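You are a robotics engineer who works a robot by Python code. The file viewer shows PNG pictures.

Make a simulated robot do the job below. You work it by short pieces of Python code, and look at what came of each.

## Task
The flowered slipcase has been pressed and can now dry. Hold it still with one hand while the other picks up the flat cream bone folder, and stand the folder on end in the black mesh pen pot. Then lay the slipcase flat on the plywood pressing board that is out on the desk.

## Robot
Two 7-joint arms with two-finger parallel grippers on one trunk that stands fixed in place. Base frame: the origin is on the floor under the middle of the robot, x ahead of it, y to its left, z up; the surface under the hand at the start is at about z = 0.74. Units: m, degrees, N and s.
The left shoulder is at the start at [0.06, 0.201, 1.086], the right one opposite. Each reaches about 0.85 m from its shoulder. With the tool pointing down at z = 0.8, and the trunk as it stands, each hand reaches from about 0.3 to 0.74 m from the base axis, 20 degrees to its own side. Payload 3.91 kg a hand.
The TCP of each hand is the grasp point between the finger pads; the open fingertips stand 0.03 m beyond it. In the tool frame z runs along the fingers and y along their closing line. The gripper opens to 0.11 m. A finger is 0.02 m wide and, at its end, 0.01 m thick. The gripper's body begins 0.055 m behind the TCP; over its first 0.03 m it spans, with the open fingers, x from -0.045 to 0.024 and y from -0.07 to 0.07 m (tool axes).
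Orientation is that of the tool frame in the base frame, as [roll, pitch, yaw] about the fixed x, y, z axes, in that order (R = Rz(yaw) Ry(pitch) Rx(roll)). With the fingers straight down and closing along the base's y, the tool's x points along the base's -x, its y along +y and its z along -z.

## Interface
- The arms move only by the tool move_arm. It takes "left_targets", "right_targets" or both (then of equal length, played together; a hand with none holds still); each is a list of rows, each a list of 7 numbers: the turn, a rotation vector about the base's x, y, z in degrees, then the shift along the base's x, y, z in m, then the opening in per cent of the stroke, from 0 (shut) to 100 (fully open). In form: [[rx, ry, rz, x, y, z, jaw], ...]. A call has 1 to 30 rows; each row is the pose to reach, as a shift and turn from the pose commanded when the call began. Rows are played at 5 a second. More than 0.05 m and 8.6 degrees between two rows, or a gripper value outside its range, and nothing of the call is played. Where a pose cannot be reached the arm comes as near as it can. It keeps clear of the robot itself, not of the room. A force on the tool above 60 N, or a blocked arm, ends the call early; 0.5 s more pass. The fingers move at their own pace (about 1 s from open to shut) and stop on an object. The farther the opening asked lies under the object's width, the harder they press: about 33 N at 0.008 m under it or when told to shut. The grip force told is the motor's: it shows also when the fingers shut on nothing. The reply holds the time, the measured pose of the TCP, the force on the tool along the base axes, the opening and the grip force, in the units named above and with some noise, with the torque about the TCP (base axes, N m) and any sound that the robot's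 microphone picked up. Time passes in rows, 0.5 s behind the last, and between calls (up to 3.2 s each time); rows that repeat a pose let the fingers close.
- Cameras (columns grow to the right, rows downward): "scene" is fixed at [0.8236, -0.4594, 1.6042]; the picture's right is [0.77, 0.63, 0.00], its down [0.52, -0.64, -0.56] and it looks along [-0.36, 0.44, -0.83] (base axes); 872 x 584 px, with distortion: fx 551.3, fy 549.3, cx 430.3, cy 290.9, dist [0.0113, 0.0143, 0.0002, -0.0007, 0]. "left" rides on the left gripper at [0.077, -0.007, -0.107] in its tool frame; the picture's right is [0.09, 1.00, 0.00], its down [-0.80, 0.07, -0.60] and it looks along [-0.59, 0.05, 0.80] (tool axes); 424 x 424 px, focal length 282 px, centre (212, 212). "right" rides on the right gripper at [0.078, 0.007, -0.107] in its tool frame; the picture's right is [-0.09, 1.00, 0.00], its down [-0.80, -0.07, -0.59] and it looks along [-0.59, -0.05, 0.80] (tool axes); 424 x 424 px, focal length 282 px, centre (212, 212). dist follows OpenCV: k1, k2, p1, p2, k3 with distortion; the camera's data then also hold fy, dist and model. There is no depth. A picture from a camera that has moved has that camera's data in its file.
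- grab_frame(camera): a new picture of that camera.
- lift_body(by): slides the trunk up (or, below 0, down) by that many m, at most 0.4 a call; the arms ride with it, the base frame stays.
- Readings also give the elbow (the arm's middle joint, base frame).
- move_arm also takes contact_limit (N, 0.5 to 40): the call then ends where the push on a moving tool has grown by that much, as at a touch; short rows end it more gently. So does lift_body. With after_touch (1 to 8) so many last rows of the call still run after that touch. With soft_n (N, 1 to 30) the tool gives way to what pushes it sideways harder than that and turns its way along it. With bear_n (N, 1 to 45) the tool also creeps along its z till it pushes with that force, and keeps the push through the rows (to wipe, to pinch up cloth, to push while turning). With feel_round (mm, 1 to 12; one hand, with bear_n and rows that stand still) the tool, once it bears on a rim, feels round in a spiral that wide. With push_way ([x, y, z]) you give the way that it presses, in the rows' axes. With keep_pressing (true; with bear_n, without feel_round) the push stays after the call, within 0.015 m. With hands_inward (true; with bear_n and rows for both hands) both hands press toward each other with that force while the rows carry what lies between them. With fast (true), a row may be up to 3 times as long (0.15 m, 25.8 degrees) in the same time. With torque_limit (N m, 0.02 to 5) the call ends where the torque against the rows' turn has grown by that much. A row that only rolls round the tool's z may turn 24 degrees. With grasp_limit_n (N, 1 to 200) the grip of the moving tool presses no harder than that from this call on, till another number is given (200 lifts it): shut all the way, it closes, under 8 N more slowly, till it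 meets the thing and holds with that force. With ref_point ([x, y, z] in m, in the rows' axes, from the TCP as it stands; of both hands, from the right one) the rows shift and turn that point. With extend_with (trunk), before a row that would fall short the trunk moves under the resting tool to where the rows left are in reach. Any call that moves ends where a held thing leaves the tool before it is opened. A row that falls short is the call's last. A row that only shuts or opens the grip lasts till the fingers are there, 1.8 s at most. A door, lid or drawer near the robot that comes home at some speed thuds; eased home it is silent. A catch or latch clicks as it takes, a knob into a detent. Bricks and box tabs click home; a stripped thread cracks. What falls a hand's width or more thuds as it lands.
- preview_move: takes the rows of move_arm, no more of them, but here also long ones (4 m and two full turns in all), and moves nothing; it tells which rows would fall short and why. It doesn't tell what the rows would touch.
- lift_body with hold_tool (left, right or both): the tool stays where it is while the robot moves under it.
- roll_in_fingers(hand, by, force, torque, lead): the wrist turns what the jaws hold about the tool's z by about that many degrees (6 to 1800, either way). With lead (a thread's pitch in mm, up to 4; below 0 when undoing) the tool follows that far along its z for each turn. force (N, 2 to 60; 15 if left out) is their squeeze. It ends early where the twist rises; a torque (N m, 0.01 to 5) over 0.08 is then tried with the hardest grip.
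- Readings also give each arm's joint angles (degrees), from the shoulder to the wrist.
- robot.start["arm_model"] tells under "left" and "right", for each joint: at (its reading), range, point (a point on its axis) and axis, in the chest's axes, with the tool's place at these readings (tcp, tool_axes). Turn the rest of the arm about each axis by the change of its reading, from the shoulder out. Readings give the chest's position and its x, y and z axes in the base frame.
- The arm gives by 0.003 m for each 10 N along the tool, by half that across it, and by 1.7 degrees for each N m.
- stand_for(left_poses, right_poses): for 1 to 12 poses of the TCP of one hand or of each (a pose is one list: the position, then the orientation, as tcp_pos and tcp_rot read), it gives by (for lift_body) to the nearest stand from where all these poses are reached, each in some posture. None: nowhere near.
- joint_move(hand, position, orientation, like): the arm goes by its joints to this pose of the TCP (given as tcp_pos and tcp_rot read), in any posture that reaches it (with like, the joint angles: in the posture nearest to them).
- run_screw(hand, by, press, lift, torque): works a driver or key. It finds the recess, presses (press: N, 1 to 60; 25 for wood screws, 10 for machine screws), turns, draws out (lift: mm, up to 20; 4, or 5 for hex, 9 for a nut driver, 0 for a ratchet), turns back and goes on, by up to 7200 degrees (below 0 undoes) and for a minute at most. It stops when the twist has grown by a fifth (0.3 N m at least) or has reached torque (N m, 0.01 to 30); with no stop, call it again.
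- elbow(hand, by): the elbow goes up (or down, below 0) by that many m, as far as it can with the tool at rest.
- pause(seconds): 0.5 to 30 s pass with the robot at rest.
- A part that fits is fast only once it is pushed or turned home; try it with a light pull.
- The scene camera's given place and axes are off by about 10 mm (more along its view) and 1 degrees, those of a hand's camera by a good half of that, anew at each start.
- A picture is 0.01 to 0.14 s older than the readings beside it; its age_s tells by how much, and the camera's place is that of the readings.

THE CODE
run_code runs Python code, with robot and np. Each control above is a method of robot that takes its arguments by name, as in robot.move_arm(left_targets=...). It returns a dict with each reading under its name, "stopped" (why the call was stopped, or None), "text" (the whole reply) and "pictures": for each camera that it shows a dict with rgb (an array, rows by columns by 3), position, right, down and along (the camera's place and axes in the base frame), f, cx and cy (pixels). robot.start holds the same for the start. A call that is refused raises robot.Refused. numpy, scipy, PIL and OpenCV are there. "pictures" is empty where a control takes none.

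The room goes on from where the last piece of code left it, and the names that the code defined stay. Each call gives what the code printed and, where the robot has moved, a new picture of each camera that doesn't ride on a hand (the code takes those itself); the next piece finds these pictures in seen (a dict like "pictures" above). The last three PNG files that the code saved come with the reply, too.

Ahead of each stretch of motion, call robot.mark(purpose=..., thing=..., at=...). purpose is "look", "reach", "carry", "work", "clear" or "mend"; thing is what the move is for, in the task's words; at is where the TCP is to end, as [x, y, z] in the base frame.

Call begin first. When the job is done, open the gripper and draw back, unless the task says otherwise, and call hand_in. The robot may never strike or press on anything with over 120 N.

Request:
begin()

```text
The code runs in /workdir/runs/start0.
t: 0.0
left_tcp_pos: [0.4696, 0.1562, 1.1503]
left_tcp_rot: [-179.9, -0.1, 179.9]
left_wrist_force: [-0.4, -0.3, 0.3]
left_ft_torque: [0.02, -0.02, -0.02]
left_width: 0.1098
left_grasp_force: 0.0
left_joint angles: [-18.0, 21.9, 0.4, 82.2, -19.3, 82.9, 22.0]
left_elbow: [0.1827, 0.2732, 1.3953]
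right_tcp_pos: [0.4919, -0.249, 1.0735]
right_tcp_rot: [-180.0, 0.0, 180.0]
right_wrist_force: [0.3, -0.2, 0.0]
right_ft_torque: [0.03, 0.0, 0.0]
right_width: 0.1102
right_grasp_force: 0.0
right_joint angles: [-8.5, 24.2, -7.9, 86.5, -17.8, 70.8, 7.4]
right_elbow: [0.1952, -0.287, 1.3821]
trunk travel left (down, up): [-0.53, 0.06]
chest position: [0.0023, 0.0002, 1.0866]
chest axes: [[1.0, 0.0, -0.0019], [0.0, 1.0, 0.0002], [0.0019, -0.0002, 1.0]]
at 0 s; pictures: scene
```

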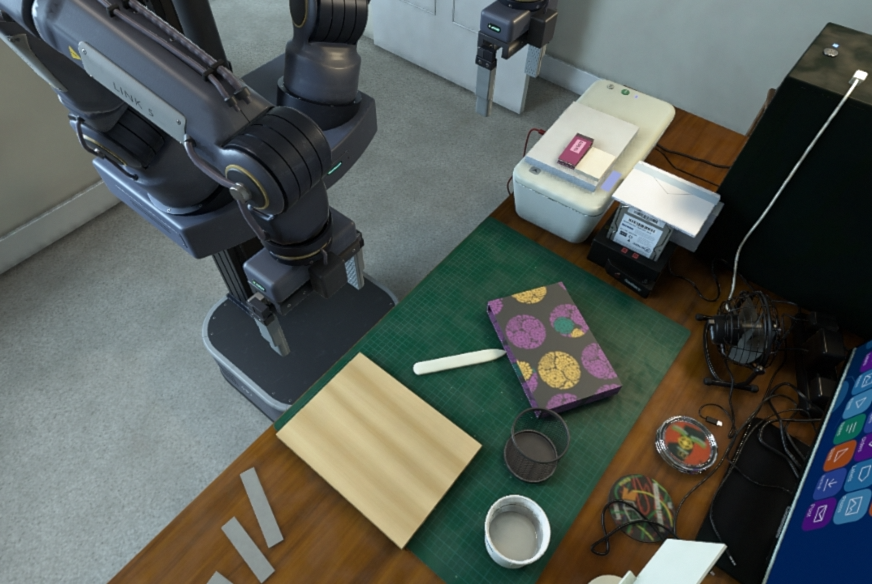

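```python
from PIL import Image
import cv2, json
S=robot.start
print(S.keys())
print(S['arm_model'])
p=S['pictures']['scene']
print({k:v for k,v in p.items() if k!='rgb'})
Image.fromarray(p['rgb']).save('s0.png')
im=Image.fromarray(p['rgb']).crop((380,250,680,520)).resize((1200,1080),Image.BICUBIC); im.save('s0c.png')
L=robot.grab_frame(camera='left'); R=robot.grab_frame(camera='right')
print(L.keys())
pl=L['pictures']['left']; pr=R['pictures']['right']
print({k:v for k,v in pl.items() if k!='rgb'})
print({k:v for k,v in pr.items() if k!='rgb'})
Image.fromarray(np.hstack([pl['rgb'],pr['rgb']])).resize((1696,848),Image.BICUBIC).save('h0.png')
```

```text
dict_keys(['stopped', 'text', 't', 'left_tcp_pos', 'left_tcp_rot', 'left_wrist_force', 'left_ft_torque', 'left_width', 'left_grasp_force', 'left_joint angles', 'left_elbow', 'right_tcp_pos', 'right_tcp_rot', 'right_wrist_force', 'right_ft_torque', 'right_width', 'right_grasp_force', 'right_joint angles', 'right_elbow', 'trunk travel left (down, up)', 'chest position', 'chest axes', 'pictures', 'arm_model'])
{'left': {'at': [-18.0, 21.85, 0.43, 82.17, -19.32, 82.92, 21.97], 'range': [[-129.0, 129.0], [-84.0, 118.0], [-147.0, 147.0], [2.0, 152.0], [-164.0, 164.0], [-115.0, 115.0], [-172.0, 172.0]], 'point': [[0.0582, 0.1464, -0.1509], [0.0579, 0.2016, 0.0003], [0.0936, 0.2229, 0.0928], [0.177, 0.2727, 0.3085], [0.2689, 0.2356, 0.2965], [0.4642, 0.1569, 0.2709], [0.4644, 0.1568, 0.2009]], 'axis': [[-0.0018, 0.3431, 0.9393], [0.3096, 0.8933, -0.3257], [-0.3523, -0.2104, -0.912], [0.3162, 0.8904, -0.3275], [-0.9207, 0.3713, 0.1206], [0.3741, 0.9274, 0.0009], [-0.0029, 0.0002, 1.0]], 'slides': [False, False, False, False, False, False, False], 'tcp': [0.4648, 0.1568, 0.0659], 'tool_axes': [[-1.0, 0.0, -0.0029], [0.0, 1.0, -0.0002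], [0.0029, -0.0002, -1.0]]}, 'right': {'at': [-8.52, 24.22, -7.88, 86.53, -17.85, 70.77, 7.43], 'range': [[-129.0, 129.0], [-84.0, 118.0], [-147.0, 147.0], [2.0, 152.0], [-164.0, 164.0], [-115.0, 115.0], [-172.0, 172.0]], 'point': [[0.0582, -0.1461, -0.1508], [0.0579, -0.2012, 0.0004], [0.0989, -0.2271, 0.0894], [0.1945, -0.2876, 0.2973], [0.288, -0.2754, 0.2646], [0.4869, -0.2495, 0.1953], [0.4871, -0.2495, 0.1253]], 'axis': [[0.0018, 0.3427, -0.9394], [-0.1488, 0.9291, 0.3387], [0.404, -0.2555, 0.8784], [-0.0237, 0.957, 0.2892], [0.9372, 0.1219, -0.3268], [-0.1292, 0.9916, -0.0004], [0.0028, 0.0, -1.0]], 'slides': [False, False, False, False, False, False, False], 'tcp': [0.4874, -0.2495, -0.0097], 'tool_axes': [[-1.0, 0.0001, -0.0028], [0.0001, 1.0, -0.0001], [0.0028, 0.0, -1.0]]}}
{'position': array([ 0.8236, -0.4594,  1.6042]), 'right': array([0.7744, 0.6327, 0.    ]), 'down': array([ 0.5228, -0.6399, -0.5632]), 'along': array([-0.3564,  0.4361, -0.8263]), 'f': 551.3, 'cx': 430.3, 'cy': 290.9, 'fy': 549.3, 'dist': array([ 0.0113,  0.0143,  0.0002, -0.0007,  0.    ]), 'model': 'radial', 'age_s': 0.058}
dict_keys(['stopped', 'text', 'taken', 'pictures'])
{'position': array([0.3937, 0.1496, 1.2574]), 'right': array([-8.800e-02,  9.961e-01, -1.000e-04]), 'down': array([0.8012, 0.0709, 0.5942]), 'along': array([ 0.592 ,  0.0522, -0.8043]), 'f': 281.6, 'cx': 212.0, 'cy': 212.0, 'age_s': 0.047}
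{'position': array([ 0.4144, -0.244 ,  1.18  ]), 'right': array([8.810e-02, 9.961e-01, 4.000e-04]), 'down': array([ 0.8018, -0.0711,  0.5933]), 'along': array([ 0.591 , -0.052 , -0.8049]), 'f': 281.6, 'cx': 212.0, 'cy': 212.0, 'age_s': 0.033}
at 0 s; pictures: s0.png, s0c.png, h0.png
```

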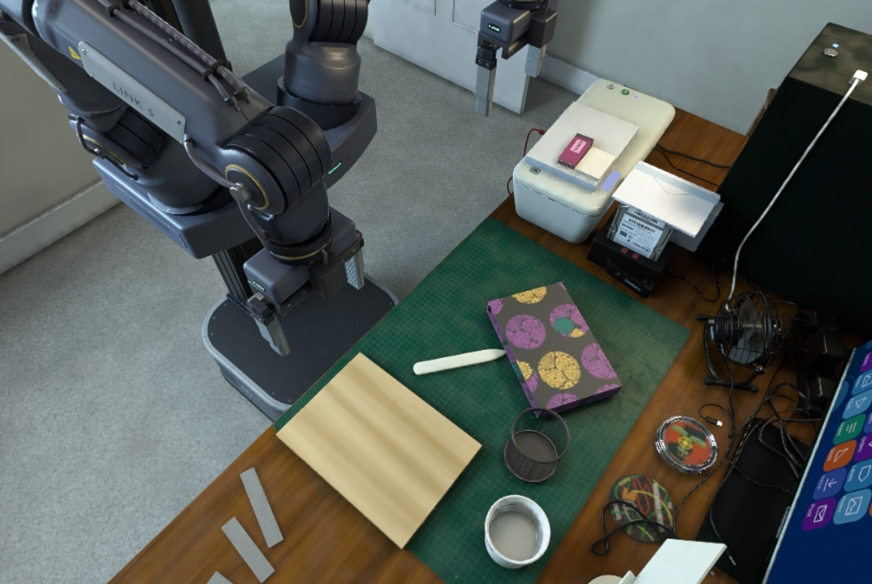

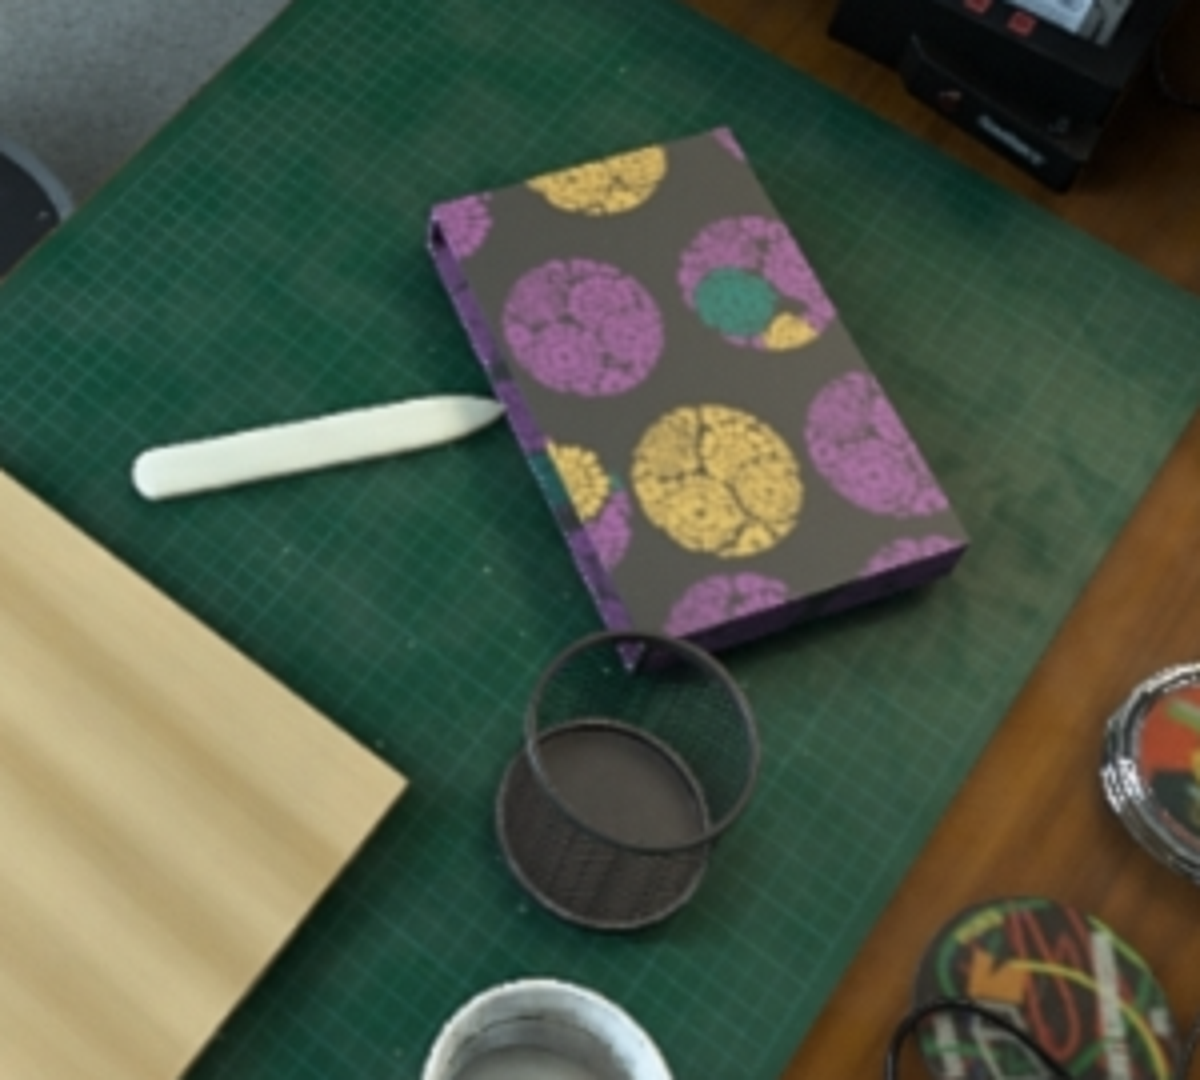

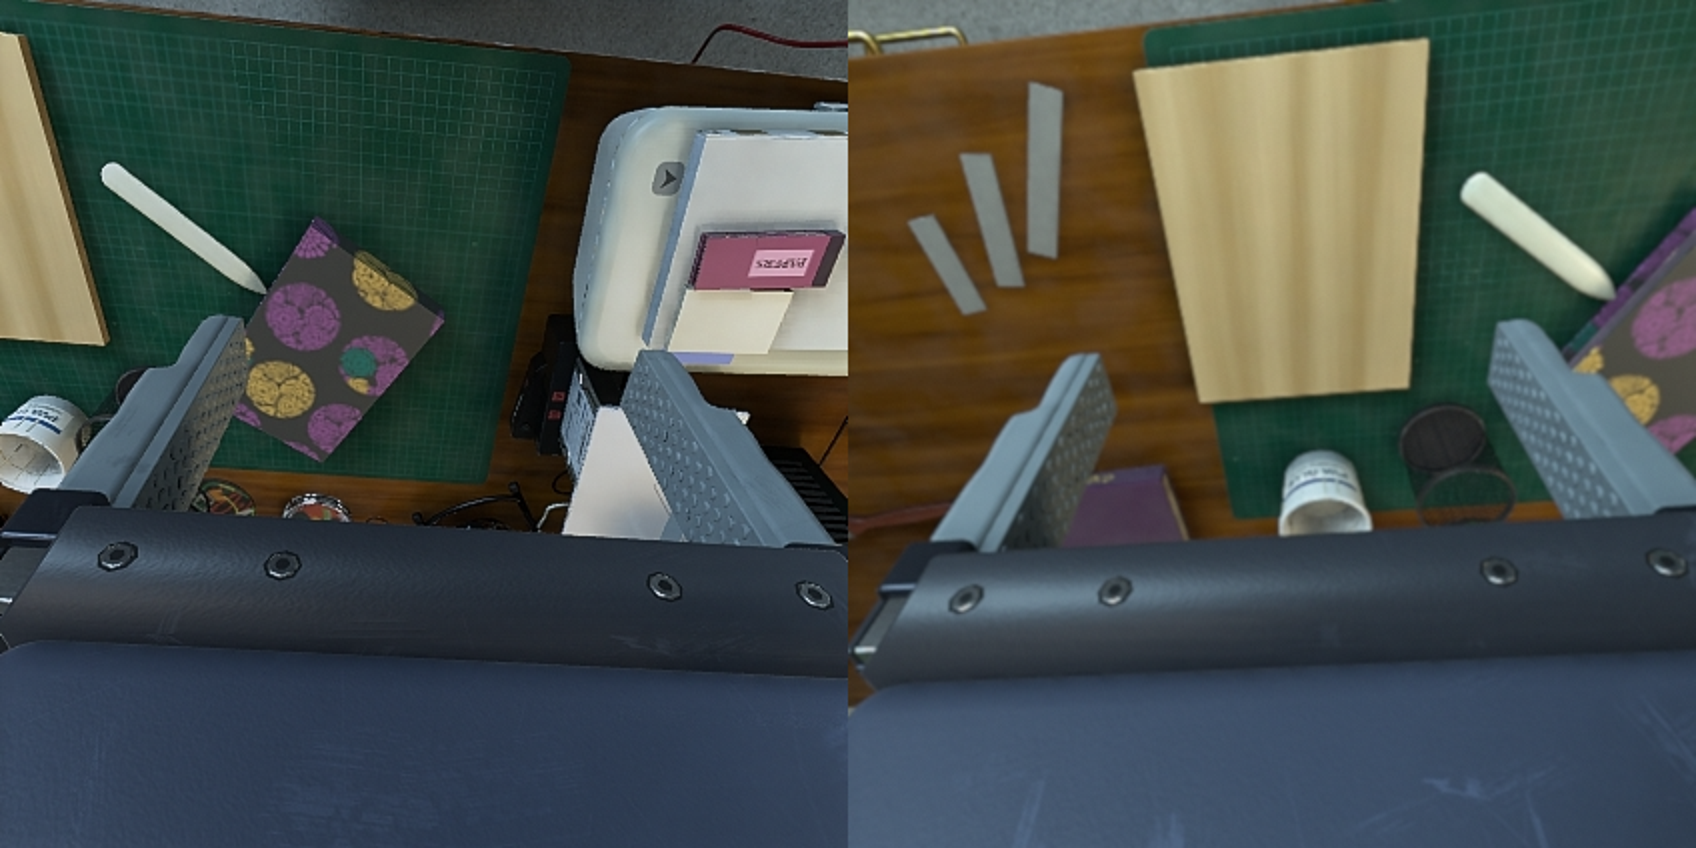

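```python
from scipy.spatial.transform import Rotation as Rot
def ray(p,u,v):
    fx=p['f']; fy=p.get('fy',fx)
    if 'dist' in p and p['dist'] is not None:
        K=np.array([[fx,0,p['cx']],[0,fy,p['cy']],[0,0,1.]])
        x,y=cv2.undistortPoints(np.array([[[u,v]]],float),K,np.array(p['dist'],float))[0,0]
    else: x,y=(u-p['cx'])/fx,(v-p['cy'])/fy
    d=np.array(p['right'])*x+np.array(p['down'])*y+np.array(p['along'])
    return np.array(p['position'],float),d/np.linalg.norm(d)
def onz(p,u,v,z):
    o,d=ray(p,u,v); return o+d*(z-o[2])/d[2]
def proj(p,X):
    X=np.atleast_2d(X)-np.array(p['position'])
    c=np.stack([X@p['right'],X@p['down'],X@p['along']],1)
    fx=p['f']; fy=p.get('fy',fx)
    K=np.array([[fx,0,p['cx']],[0,fy,p['cy']],[0,0,1.]])
    return cv2.projectPoints(c,np.zeros(3),np.zeros(3),K,np.array(p.get('dist',np.zeros(5)),float))[0][:,0]
def tri(obs):
    A=np.zeros((3,3));b=np.zeros(3);rs=[]
    for p,u,v in obs:
        o,d=ray(p,u,v);M=np.eye(3)-np.outer(d,d);A+=M;b+=M@o;rs.append((o,M))
    X=np.linalg.solve(A,b)
    return X,[round(float(np.linalg.norm(M@(X-o))),4) for o,M in rs]
from PIL import ImageDraw
def zoom(p,box,s,name,step=10,gain=1.0,pts=None):
    a=np.clip((p['rgb']/255.)**(1/gain)*255,0,255).astype(np.uint8)
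    im=Image.fromarray(a).crop(box).resize(((box[2]-box[0])*s,(box[3]-box[1])*s),Image.BICUBIC)
    d=ImageDraw.Draw(im)
    for u in range((box[0]//step+1)*step,box[2],step):
        x=(u-box[0]+.5)*s; d.line([(x,0),(x,8)],fill=(255,255,0)); d.text((x-8,10),str(u),fill=(255,255,0))
    for v in range((box[1]//step+1)*step,box[3],step):
        y=(v-box[1]+.5)*s; d.line([(0,y),(8,y)],fill=(255,255,0)); d.text((10,y-5),str(v),fill=(255,255,0))
    if pts is not None:
        for u,v in pts:
            x=(u-box[0]+.5)*s;y=(v-box[1]+.5)*s
            d.ellipse([x-3,y-3,x+3,y+3],outline=(255,0,0))
    im.save(name)
p0=p;pl0=pl;pr0=pr
zoom(p0,(470,270,640,440),6,'a.png',gain=1.5)
zoom(pl0,(40,70,240,240),6,'b.png',gain=1.5)
zoom(pr0,(260,70,424,270),6,'c.png',gain=1.5)
```

```text
at 0 s; pictures: a.png, b.png, c.png
```

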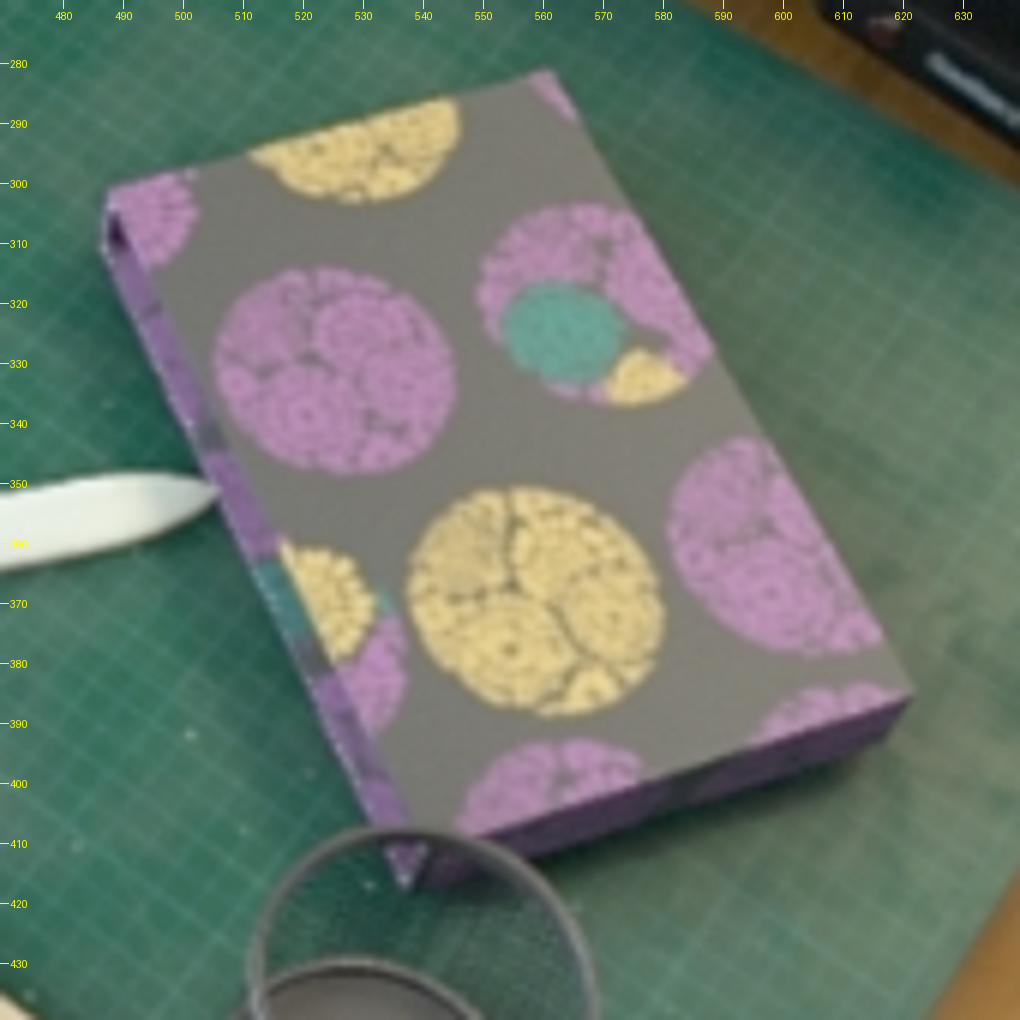

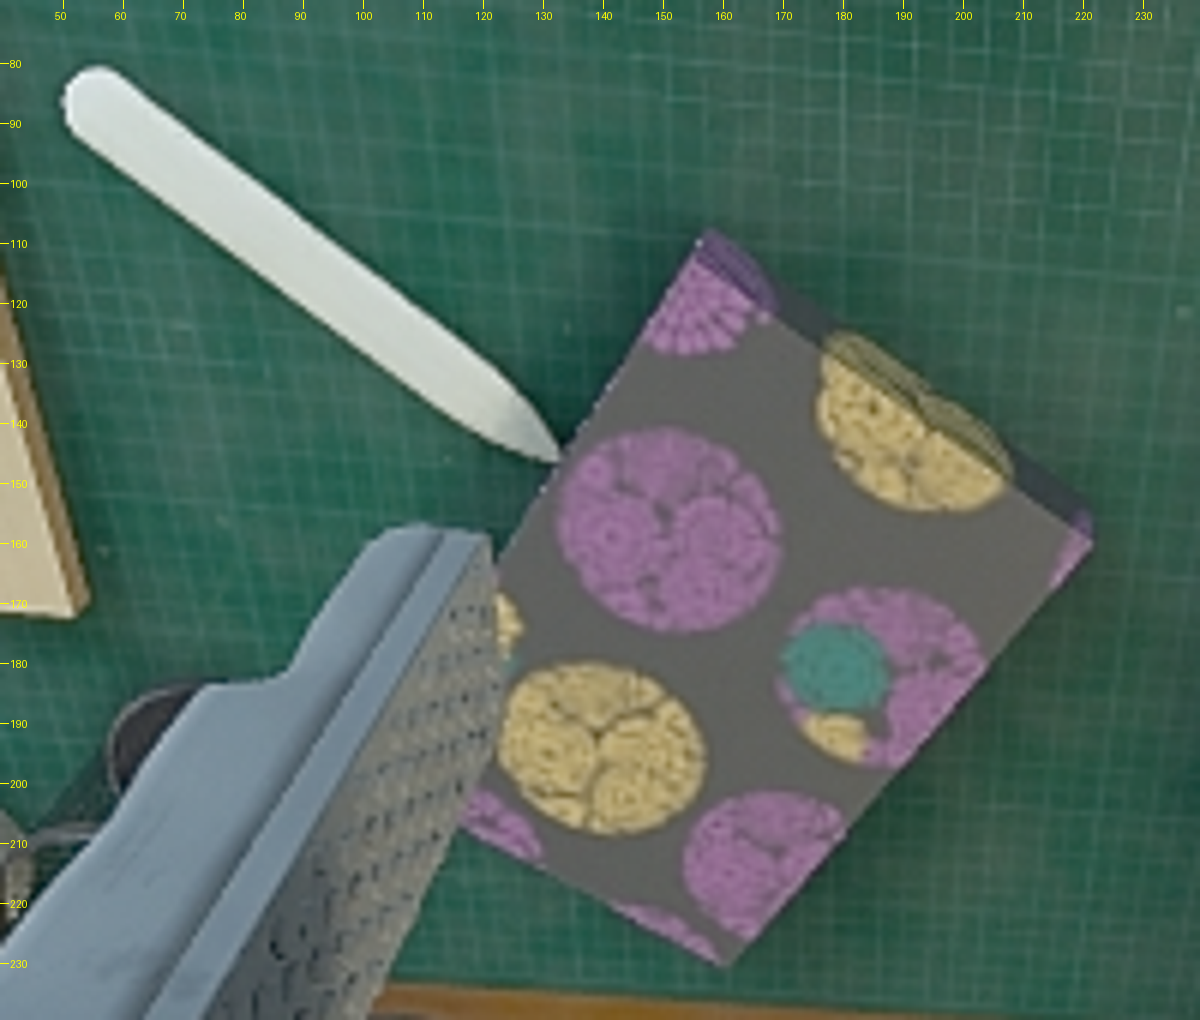

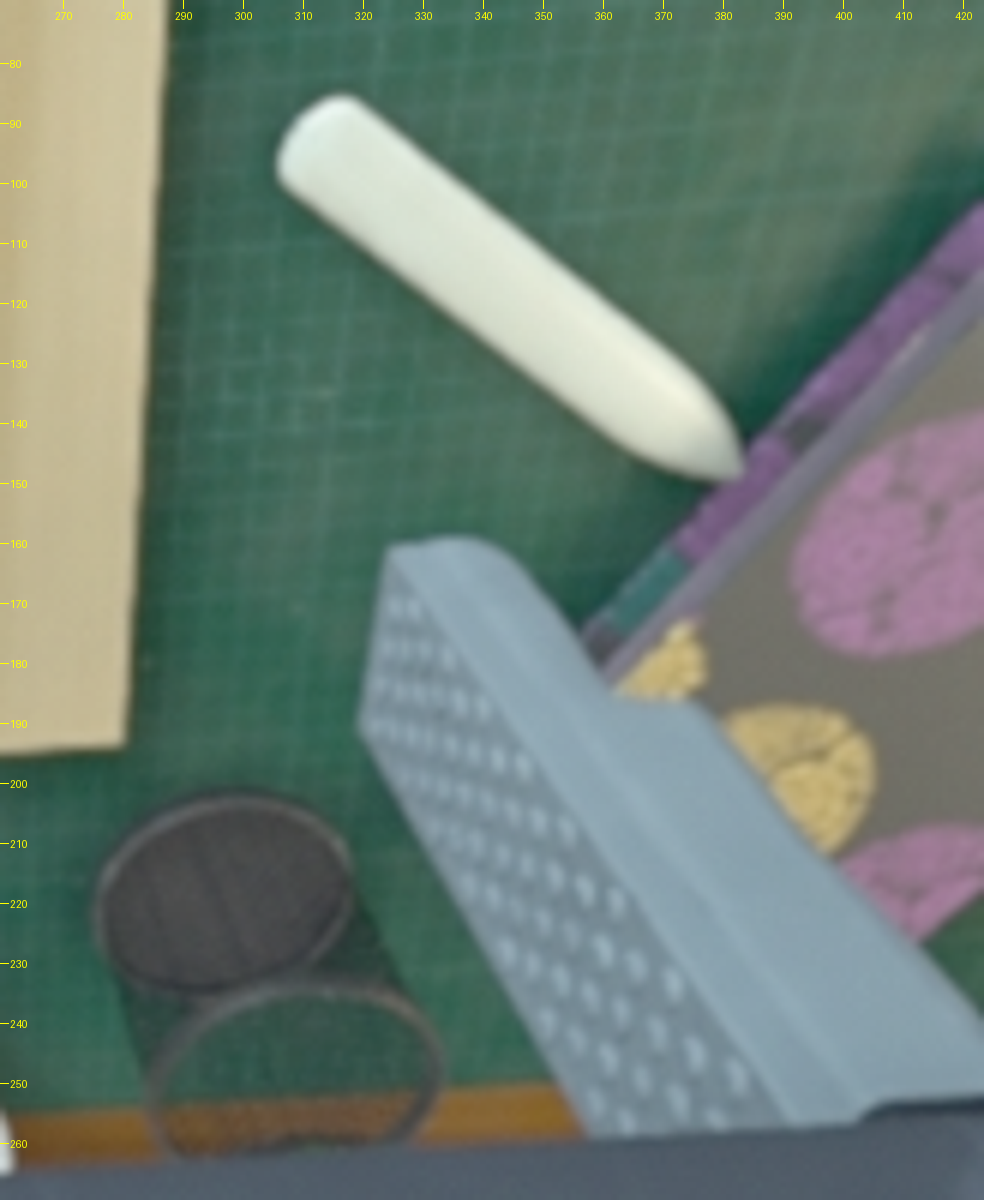

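```python
zoom(p0,(265,335,505,560),5,'a.png',gain=1.3)
zoom(p0,(470,395,590,580),6,'b.png',gain=1.8)
zoom(pr0,(120,0,320,270),4,'c.png',gain=1.3)
print('A top',tri([(p0,487.5,301),(pl0,155.3,112)]))
print('B top',tri([(p0,561.3,281),(pl0,221.7,160)]))
print('C top',tri([(p0,622,385),(pl0,160,230.5)]))
print('A bot',tri([(p0,486.5,311),(pl0,157.7,107.3)]))
print('teal',tri([(p0,563.2,324.7),(pl0,178.7,180.7)]))
print('pur',tri([(p0,521,329),(pl0,150,154.7),(pr0,415.3,155)]))
print('yel',tri([(p0,555,367),(pl0,139,192)]))
print('tip',tri([(p0,506.3,351.3),(pl0,133.5,146),(pr0,383,148.3)]))
print('board c',tri([(p0,481.8,445.3),(pl0,52,172.3),(pr0,280.3,193.7)]))
```

```text
A top (array([0.55353901, 0.05512685, 0.73641537]), [0.0088, 0.0088])
B top (array([0.63614756, 0.18425392, 0.73843479]), [0.0099, 0.0099])
C top (array([0.83049825, 0.05885043, 0.74230356]), [0.0084, 0.0084])
A bot (array([0.55498591, 0.05441013, 0.70315395]), [0.0086, 0.0086])
teal (array([0.69100489, 0.09996268, 0.74016443]), [0.0092, 0.0092])
pur (array([0.63436339, 0.04758876, 0.75776009]), [0.0191, 0.0042, 0.0158])
yel (array([0.72556602, 0.01571152, 0.74206216]), [0.009, 0.009])
tip (array([0.63337162, 0.01033144, 0.72700973]), [0.02, 0.0034, 0.0173])
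board c (array([ 0.70465875, -0.16014967,  0.7340237 ]), [0.0196, 0.0014, 0.0186])
at 0 s; pictures: a.png, b.png, c.png
```

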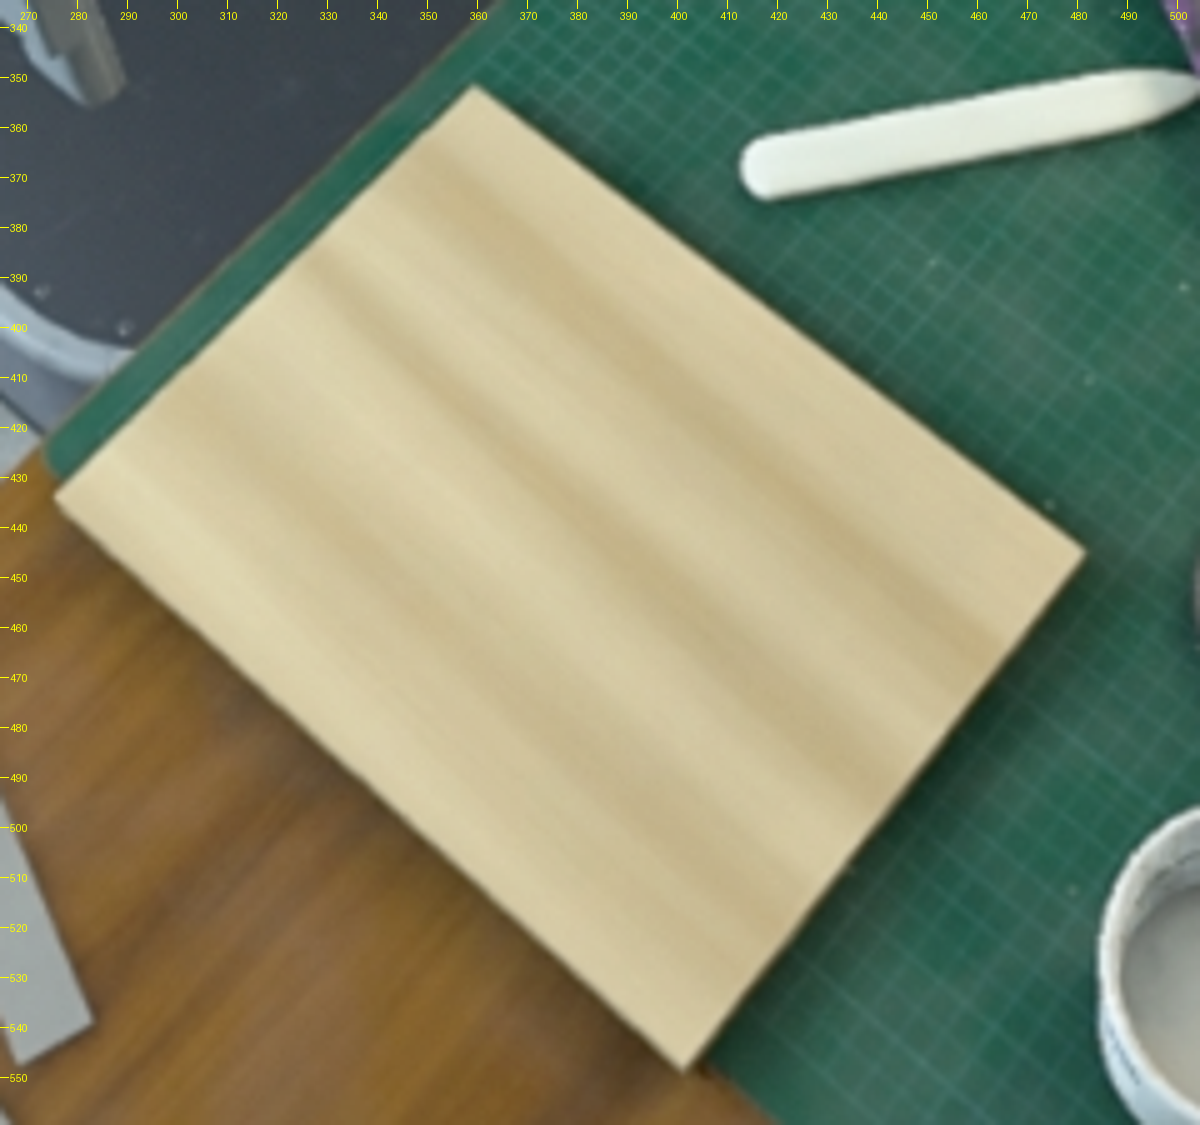

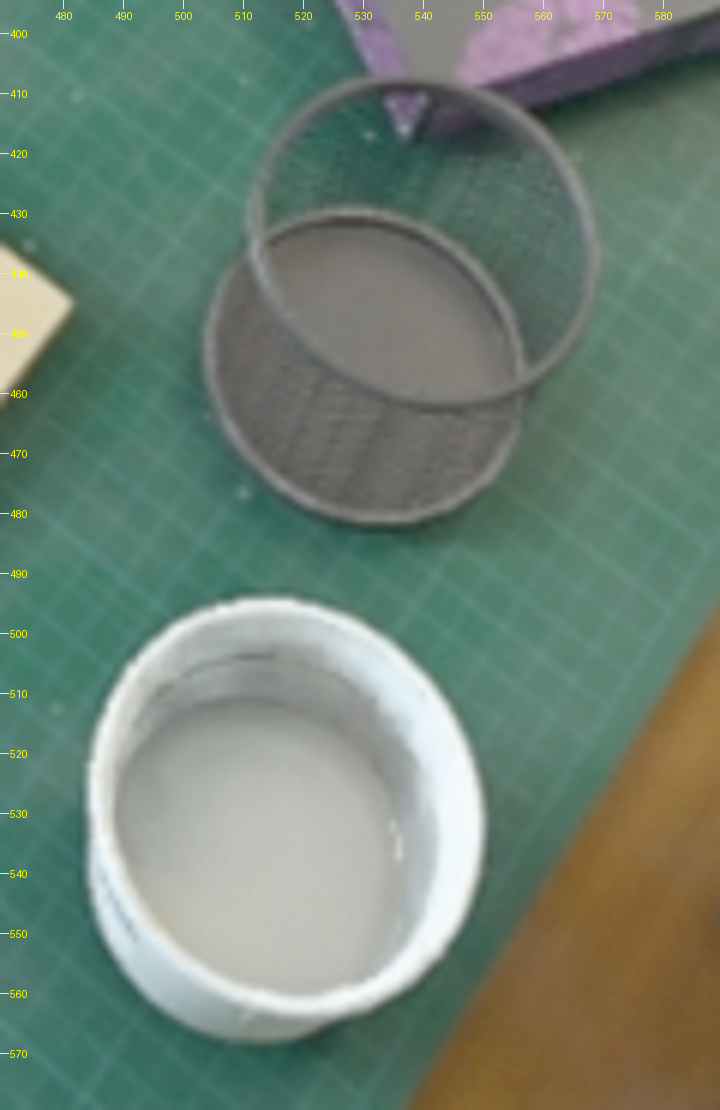

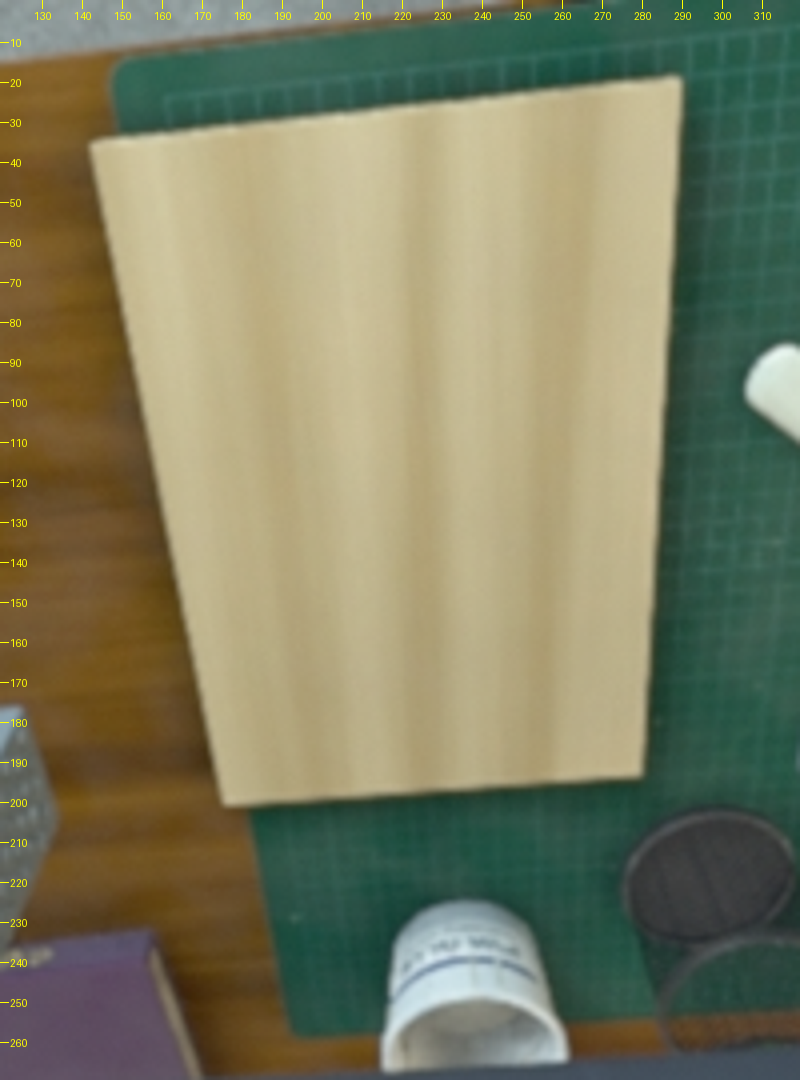

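```python
zoom(p0,(230,225,390,370),7,'a.png',gain=1.6)
zoom(p0,(450,20,570,130),8,'b.png',gain=1.6)
zoom(pl0,(0,0,424,280),4,'c.png',gain=1.5,step=20)
```

```text
at 0 s; pictures: a.png, b.png, c.png
```

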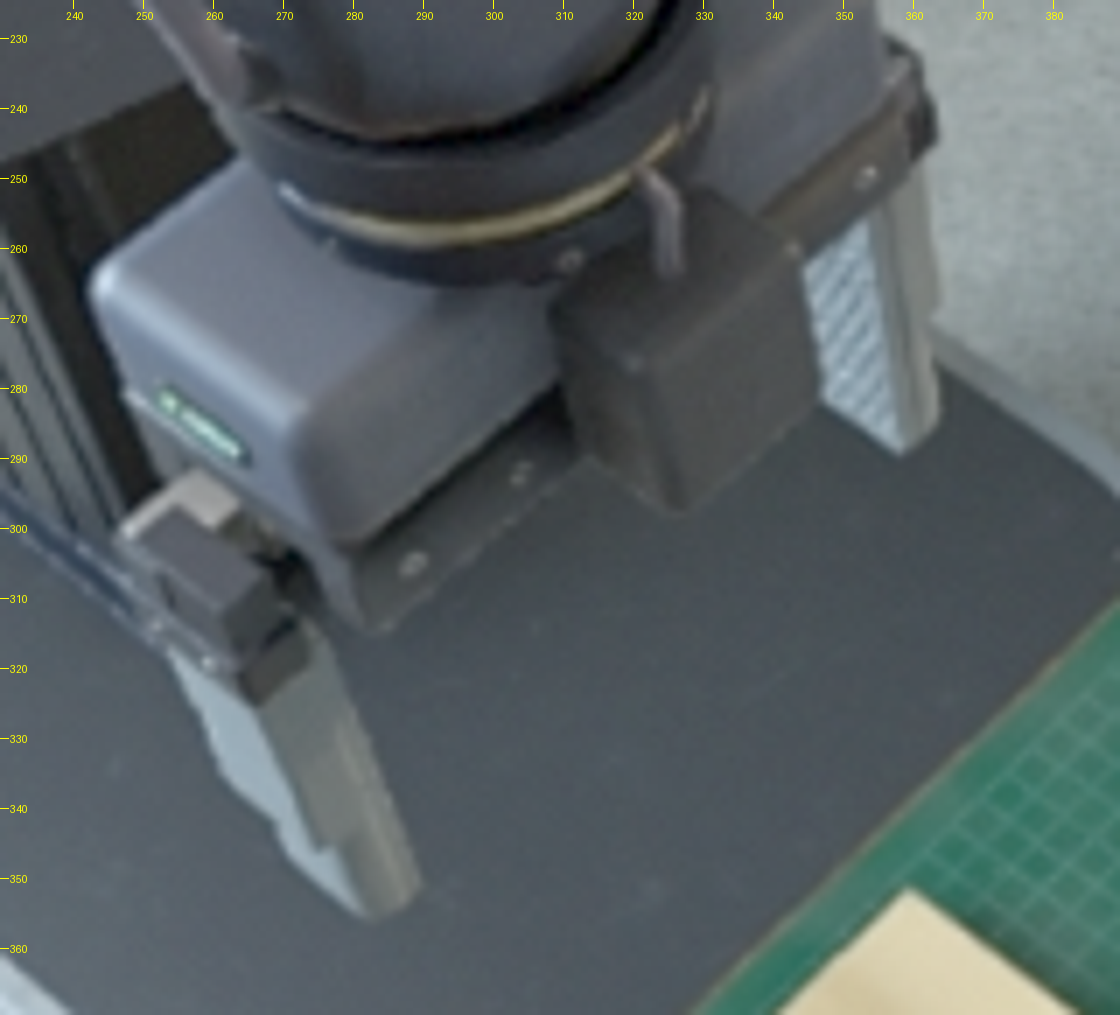

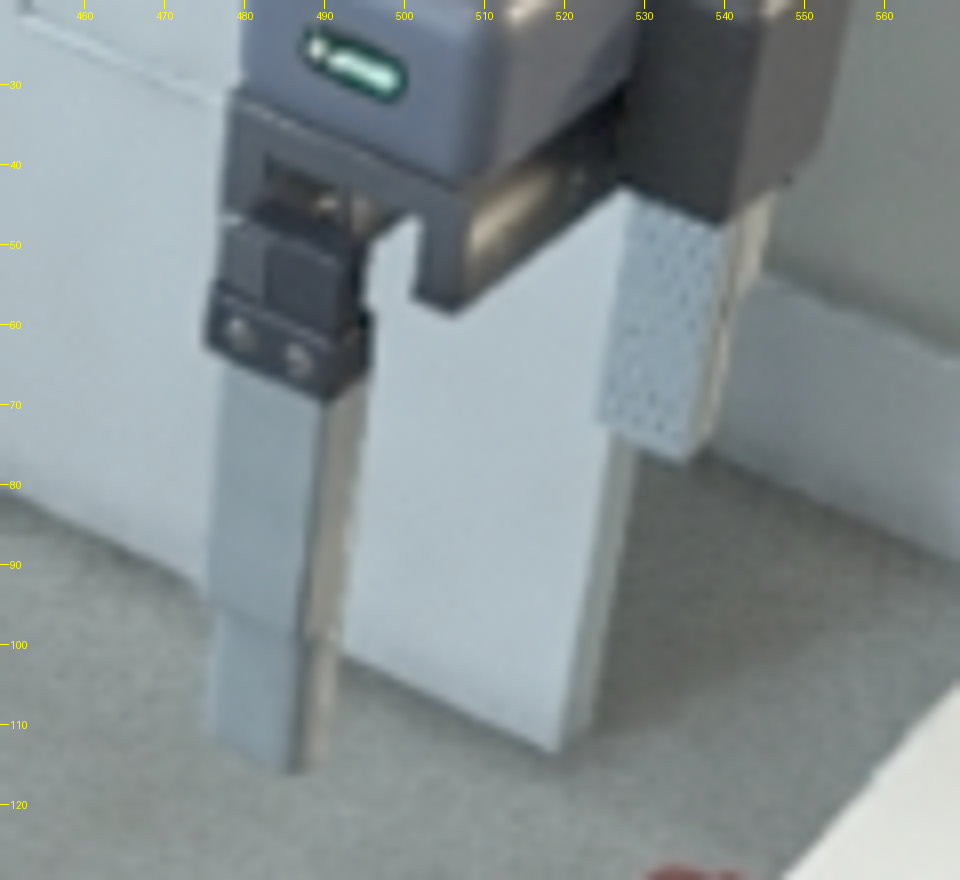

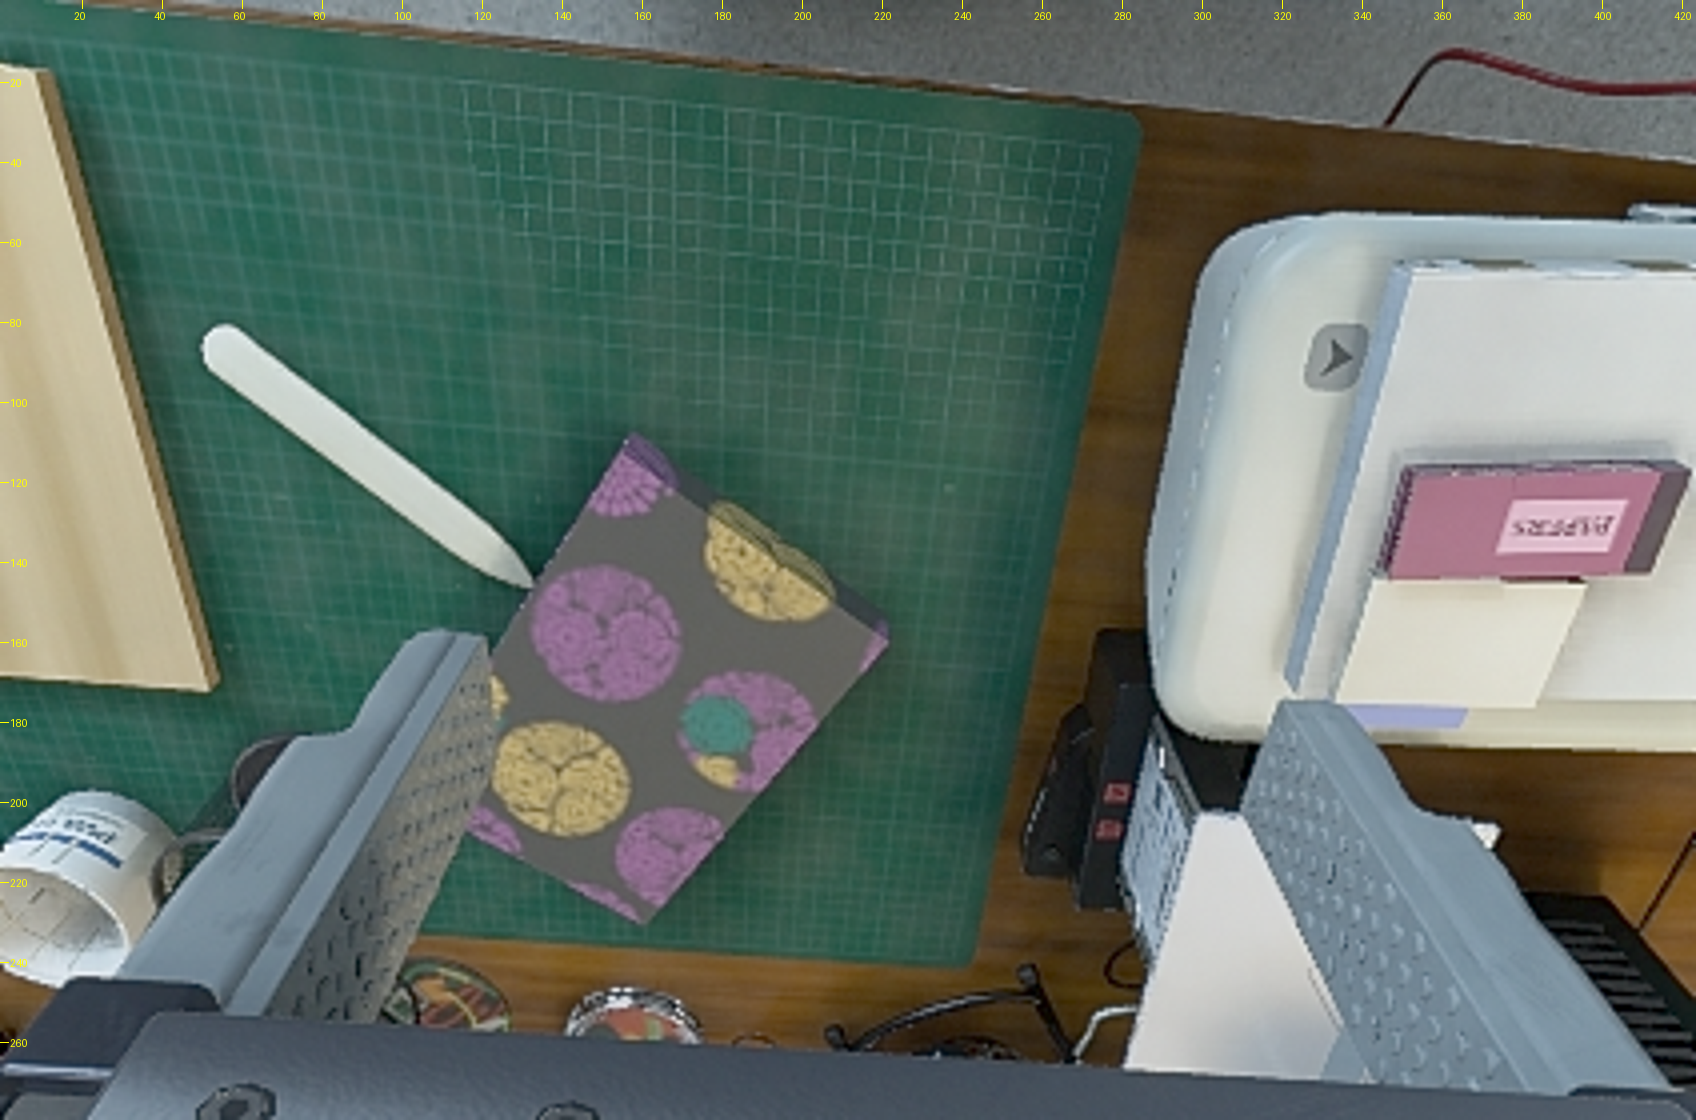

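```python
from scipy.optimize import least_squares
def Rm(rot): return Rot.from_euler('xyz',rot,degrees=True).as_matrix()
def adj(p,par):
    # par: rotvec(3, rad) and shift(3) in camera's own axes
    A=np.stack([p['right'],p['down'],p['along']],1)
    U,_,Vt=np.linalg.svd(A);A=U@Vt
    B=A@Rot.from_rotvec(par[:3]).as_matrix()
    q=dict(p);q['right'],q['down'],q['along']=B[:,0],B[:,1],B[:,2];q['position']=np.array(p['position'])+A@par[3:6]
    return q
TL=(np.array(S['left_tcp_pos']),Rm(S['left_tcp_rot']));TR=(np.array(S['right_tcp_pos']),Rm(S['right_tcp_rot']))
def tp(T,v): return T[0]+T[1]@np.array(v)
known=[('s',p0,TR,(-1,.055),(358.3,289.5)),('s',p0,TR,(1,.055),(347,282)),('s',p0,TR,(-1,-.055),(290,351)),
 ('s',p0,TL,(-1,.055),(535,77.3)),('s',p0,TL,(1,.055),(524.3,72)),('s',p0,TL,(-1,-.055),(490.3,113)),
 ('l',pl0,TL,(1,-.055),(121.3,159)),('l',pl0,TL,(1,.055),(319.5,174.5)),('l',pl0,TL,(-1,.055),(309.5,202)),('l',pl0,TL,(-1,-.055),(124.5,187)),
 ('r',pr0,TR,(1,.055),(324,160.5)),('r',pr0,TR,(-1,.055),(319,191)),('r',pr0,TR,(1,-.055),(125.3,176.3)),('r',pr0,TR,(-1,-.055),(133.3,203))]
for c,p_,T,(sx,y),uv in known: print(c,uv,proj(p_,tp(T,[sx*.01,y,.03])).round(1))
pts={
 'A':[('s',p0,487.5,301),('l',pl0,155.3,112)],
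 'B':[('s',p0,561.3,281),('l',pl0,221.7,160)],
 'C':[('s',p0,622,385),('l',pl0,160,230.5)],
 'teal':[('s',p0,563.2,324.7),('l',pl0,178.7,180.7)],
 'pur':[('s',p0,521,329),('l',pl0,150,154.7),('r',pr0,415.3,155)],
 'yel':[('s',p0,555,367),('l',pl0,139,192)],
 'Ab':[('s',p0,486.5,311),('l',pl0,157.7,107.3)],
 'tip':[('s',p0,506.3,351.3),('l',pl0,133.5,146),('r',pr0,383,148.3)],
 'b1':[('s',p0,359.3,351.5),('l',pl0,8.5,16.5),('r',pr0,290,18)],
 'b2':[('s',p0,481.8,445.3),('l',pl0,52,172.3),('r',pr0,280.3,193.7)],
 'b3':[('s',p0,401,549.3),('r',pr0,175,201)],
 'b4':[('s',p0,275,434),('r',pr0,142,35)],
 'sp1':[('s',p0,501,392),('l',pl0,76.5,156)],
 'sp2':[('s',p0,535.5,267.3),('l',pl0,236.5,121.3)],
}
del pts['sp1']
def solve(pts,known,groups,verbose=True):
    names=list(pts)
    X0=np.array([tri([(o[1],o[2],o[3]) for o in pts[n]])[0] for n in names])
    def unpack(x): return {'s':x[0:6],'l':x[6:12],'r':x[12:18]},x[18],x[19],x[20:].reshape(-1,3)
    def res(x):
        P,hw,tz,X=unpack(x);r=[]
        r+=list(P['s'][:3]/np.radians(.8))+list(P['s'][3:]/np.array([.008,.008,.015]))
        for c in 'lr': r+=list(P[c][:3]/np.radians(.5))+list(P[c][3:]/.004)
        r+=[hw/.001,tz/.001]
        for c,p_,T,(sx,y),uv in known: r+=list((proj(adj(p_,P[c]),tp(T,[sx*(.01+hw),y,.03+tz]))[0]-uv)/(1.0 if c=='s' else 1.5))
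        for n,Xi in zip(names,X):
            for c,p_,u,v in pts[n]: r+=list((proj(adj(p_,P[c]),Xi)[0]-(u,v))/.6)
        for g in groups:
            z=np.array([X[names.index(n)][2] for n in g]); r+=list((z-z.mean())/.0007)
        return np.array(r)
    s=least_squares(res,np.r_[np.zeros(20),X0.ravel()],x_scale=.01)
    P,hw,tz,X=unpack(s.x)
    sd=np.sqrt(np.diag(np.linalg.inv(s.jac.T@s.jac)))[20:].reshape(-1,3)
    if verbose:
        print('cost',s.cost,len(s.fun)-len(s.x),hw,tz, 'max',np.abs(s.fun).max(),np.abs(s.fun).argmax())
        for c in P: print(c,np.degrees(P[c][:3]).round(2),P[c][3:].round(4))
        for n,Xi,e in zip(names,X,sd): print(n,Xi.round(4),e.round(4))
    return P,dict(zip(names,X))
groups=[['A','B','C','teal','pur','yel'],['b1','b2','b3','b4']]
P,X=solve(pts,known,groups)
```

```text
s (358.3, 289.5) [[365.7 273.3]]
s (347, 282) [[354.2 265.3]]
s (290, 351) [[301.4 331.9]]
s (535, 77.3) [[537.3  63.7]]
s (524.3, 72) [[526.   58.6]]
s (490.3, 113) [[493.7 100. ]]
l (121.3, 159) [[108.2 150.2]]
l (319.5, 174.5) [[314.5 167.1]]
l (309.5, 202) [[304.  197.8]]
l (124.5, 187) [[112.8 183.3]]
r (324, 160.5) [[318.6 153.8]]
r (319, 191) [[313.8 186.5]]
r (125.3, 176.3) [[112.8 170.4]]
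r (133.3, 203) [[122.9 200.8]]
cost 11.332240118505803 59 -0.000628695042948776 0.00036117154188334893 max 1.632409552752324 5
s [ 1.26  0.61 -0.36] [-0.0008 -0.0068  0.0245]
l [ 0.07  0.05 -0.01] [-0.005  -0.0026 -0.0053]
r [ 0.42 -0.52 -0.17] [-0.0033 -0.0011 -0.0052]
A [0.544  0.061  0.7735] [0.0015 0.0015 0.0031]
B [0.6228 0.1838 0.7736] [0.0018 0.0021 0.0031]
C [0.809  0.0645 0.7735] [0.0023 0.002  0.0031]
teal [0.6752 0.1037 0.7736] [0.0018 0.0019 0.0031]
pur [0.6239 0.0487 0.7735] [0.0016 0.0016 0.003 ]
yel [0.7082 0.0235 0.7736] [0.0019 0.0017 0.0031]
Ab [0.5454 0.0606 0.742 ] [0.0016 0.0017 0.0037]
tip [0.6223 0.0125 0.7444] [0.0017 0.0016 0.0035]
b1 [ 0.4295 -0.154   0.7534] [0.0015 0.0013 0.0033]
b2 [ 0.6901 -0.1538  0.7535] [0.0019 0.0013 0.0033]
b3 [ 0.6903 -0.345   0.7534] [0.002  0.0016 0.0033]
b4 [ 0.4301 -0.3441  0.7535] [0.0016 0.0017 0.0033]
sp2 [0.5585 0.2053 0.7411] [0.0018 0.0023 0.0042]
at 0 s; pictures: none, as the robot has not moved
```

```python
cs,cl,cr=adj(p0,P['s']),adj(pl0,P['l']),adj(pr0,P['r'])
from scipy import ndimage as ni
def folder_outline(c,seed,z=0.745,thr=150):
    g=cv2.resize(c['rgb'][:,:,0],None,fx=4,fy=4,interpolation=cv2.INTER_CUBIC)
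    lab,_=ni.label(g>thr); m=(lab==lab[int(seed[1]*4),int(seed[0]*4)]).astype(np.uint8)
    ct=max(cv2.findContours(m,cv2.RETR_EXTERNAL,cv2.CHAIN_APPROX_NONE)[0],key=len)[:,0]
    uv=(ct+.5)/4-.5
    W=np.array([onz(c,u,v,z) for u,v in uv])[:,:2]
    m0=W.mean(0);u=np.linalg.svd(W-m0)[2][0]; u*=np.sign(u[0]); n=np.array([-u[1],u[0]])
    s=(W-m0)@u;t=(W-m0)@n
    print('ends',(m0+u*s.min()).round(4),(m0+u*s.max()).round(4),'len',round(np.ptp(s),4),'yaw',np.degrees(np.arctan2(u[1],u[0])).round(1))
    print(' widths',[(round(a,3),round(float(np.ptp(t[abs(s-s.min()-a)<.002])),4)) for a in np.arange(.01,np.ptp(s),.02).tolist()])
    return W
for c,seed in((cs,(450,362)),(cl,(90,114)),(cr,(345,118))): folder_outline(c,seed,thr=125)
# pot circles
top_s=[(511.7,431),(520,413.7),(537,407.7),(556,413.5),(568.3,437),(560,457),(544,462),(524,455)]
bot_s=[(504.3,452),(527,429.5),(547,437),(556.3,457),(533,481),(512,472)]
top_r=[(285,251),(293,238.5),(311,233.7),(326,238),(332.7,248),(328,259)]
bot_r=[(276,221),(283,208),(300,202.7),(313,207),(317.7,216),(292,235)]
def rr(x):
    r=[]
    for c,l,z,R_ in((cs,top_s,x[2],x[3]),(cr,top_r,x[2],x[3]),(cs,bot_s,x[4],x[5]),(cr,bot_r,x[4],x[5])):
        r+=[np.linalg.norm(onz(c,u,v,z)[:2]-x[:2])-R_ for u,v in l]
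    return r
s=least_squares(rr,[.76,-.12,.84,.04,.745,.04],x_scale=.01);print('pot',s.x.round(4),np.abs(s.fun).max())
pot=s.x.copy()
print('D',onz(cs,540,410.5,.7735),onz(cs,537,417.5,.742))
print('cup',tri([(cs,517,529),(cr,238,262)]))
for uv in[(253,468),(283,539),(235,517),(274,570),(218,572)]: print('strip',onz(cs,*uv,.741).round(3))
print('desk edge',onz(cs,400,302,.742),onz(cs,275,422,.742))
print('black box',onz(cs,647,297,.74),onz(cs,588,260,.74))
```

```text
ends [ 0.5194 -0.1182] [0.6206 0.0118] len 0.1648 yaw 52.1
 widths [(0.01, 0.0232), (0.03, 0.0227), (0.05, 0.023), (0.07, 0.023), (0.09, 0.0232), (0.11, 0.0232), (0.13, 0.0225), (0.15, 0.0154)]
ends [ 0.5207 -0.1188] [0.6155 0.0019] len 0.1535 yaw 51.9
 widths [(0.01, 0.0233), (0.03, 0.023), (0.05, 0.023), (0.07, 0.0227), (0.09, 0.0228), (0.11, 0.0229), (0.13, 0.0221), (0.15, 0.0148)]
ends [ 0.5198 -0.1186] [0.6188 0.0069] len 0.1598 yaw 51.7
 widths [(0.01, 0.0233), (0.03, 0.023), (0.05, 0.0231), (0.07, 0.0232), (0.09, 0.0232), (0.11, 0.0232), (0.13, 0.0227), (0.15, 0.0154)]
pot [ 0.7559 -0.1179  0.8372  0.0399  0.7495  0.04  ] 0.0026331230817059972
D [ 0.73048972 -0.05737978  0.7735    ] [ 0.73018212 -0.05577069  0.742     ]
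cup (array([ 0.80085809, -0.23629489,  0.80910843]), [0.0004, 0.0004])
strip [ 0.439 -0.4    0.741]
strip [ 0.55  -0.439  0.741]
strip [ 0.474 -0.463  0.741]
strip [ 0.57  -0.473  0.741]
strip [ 0.513 -0.523  0.741]
desk edge [ 0.40974829 -0.02573961  0.742     ] [ 0.4092597  -0.32968699  0.742     ]
black box [0.7591705  0.28083072 0.74      ] [0.62840663 0.28857799 0.74      ]
at 0 s; pictures: none, as the robot has not moved
```

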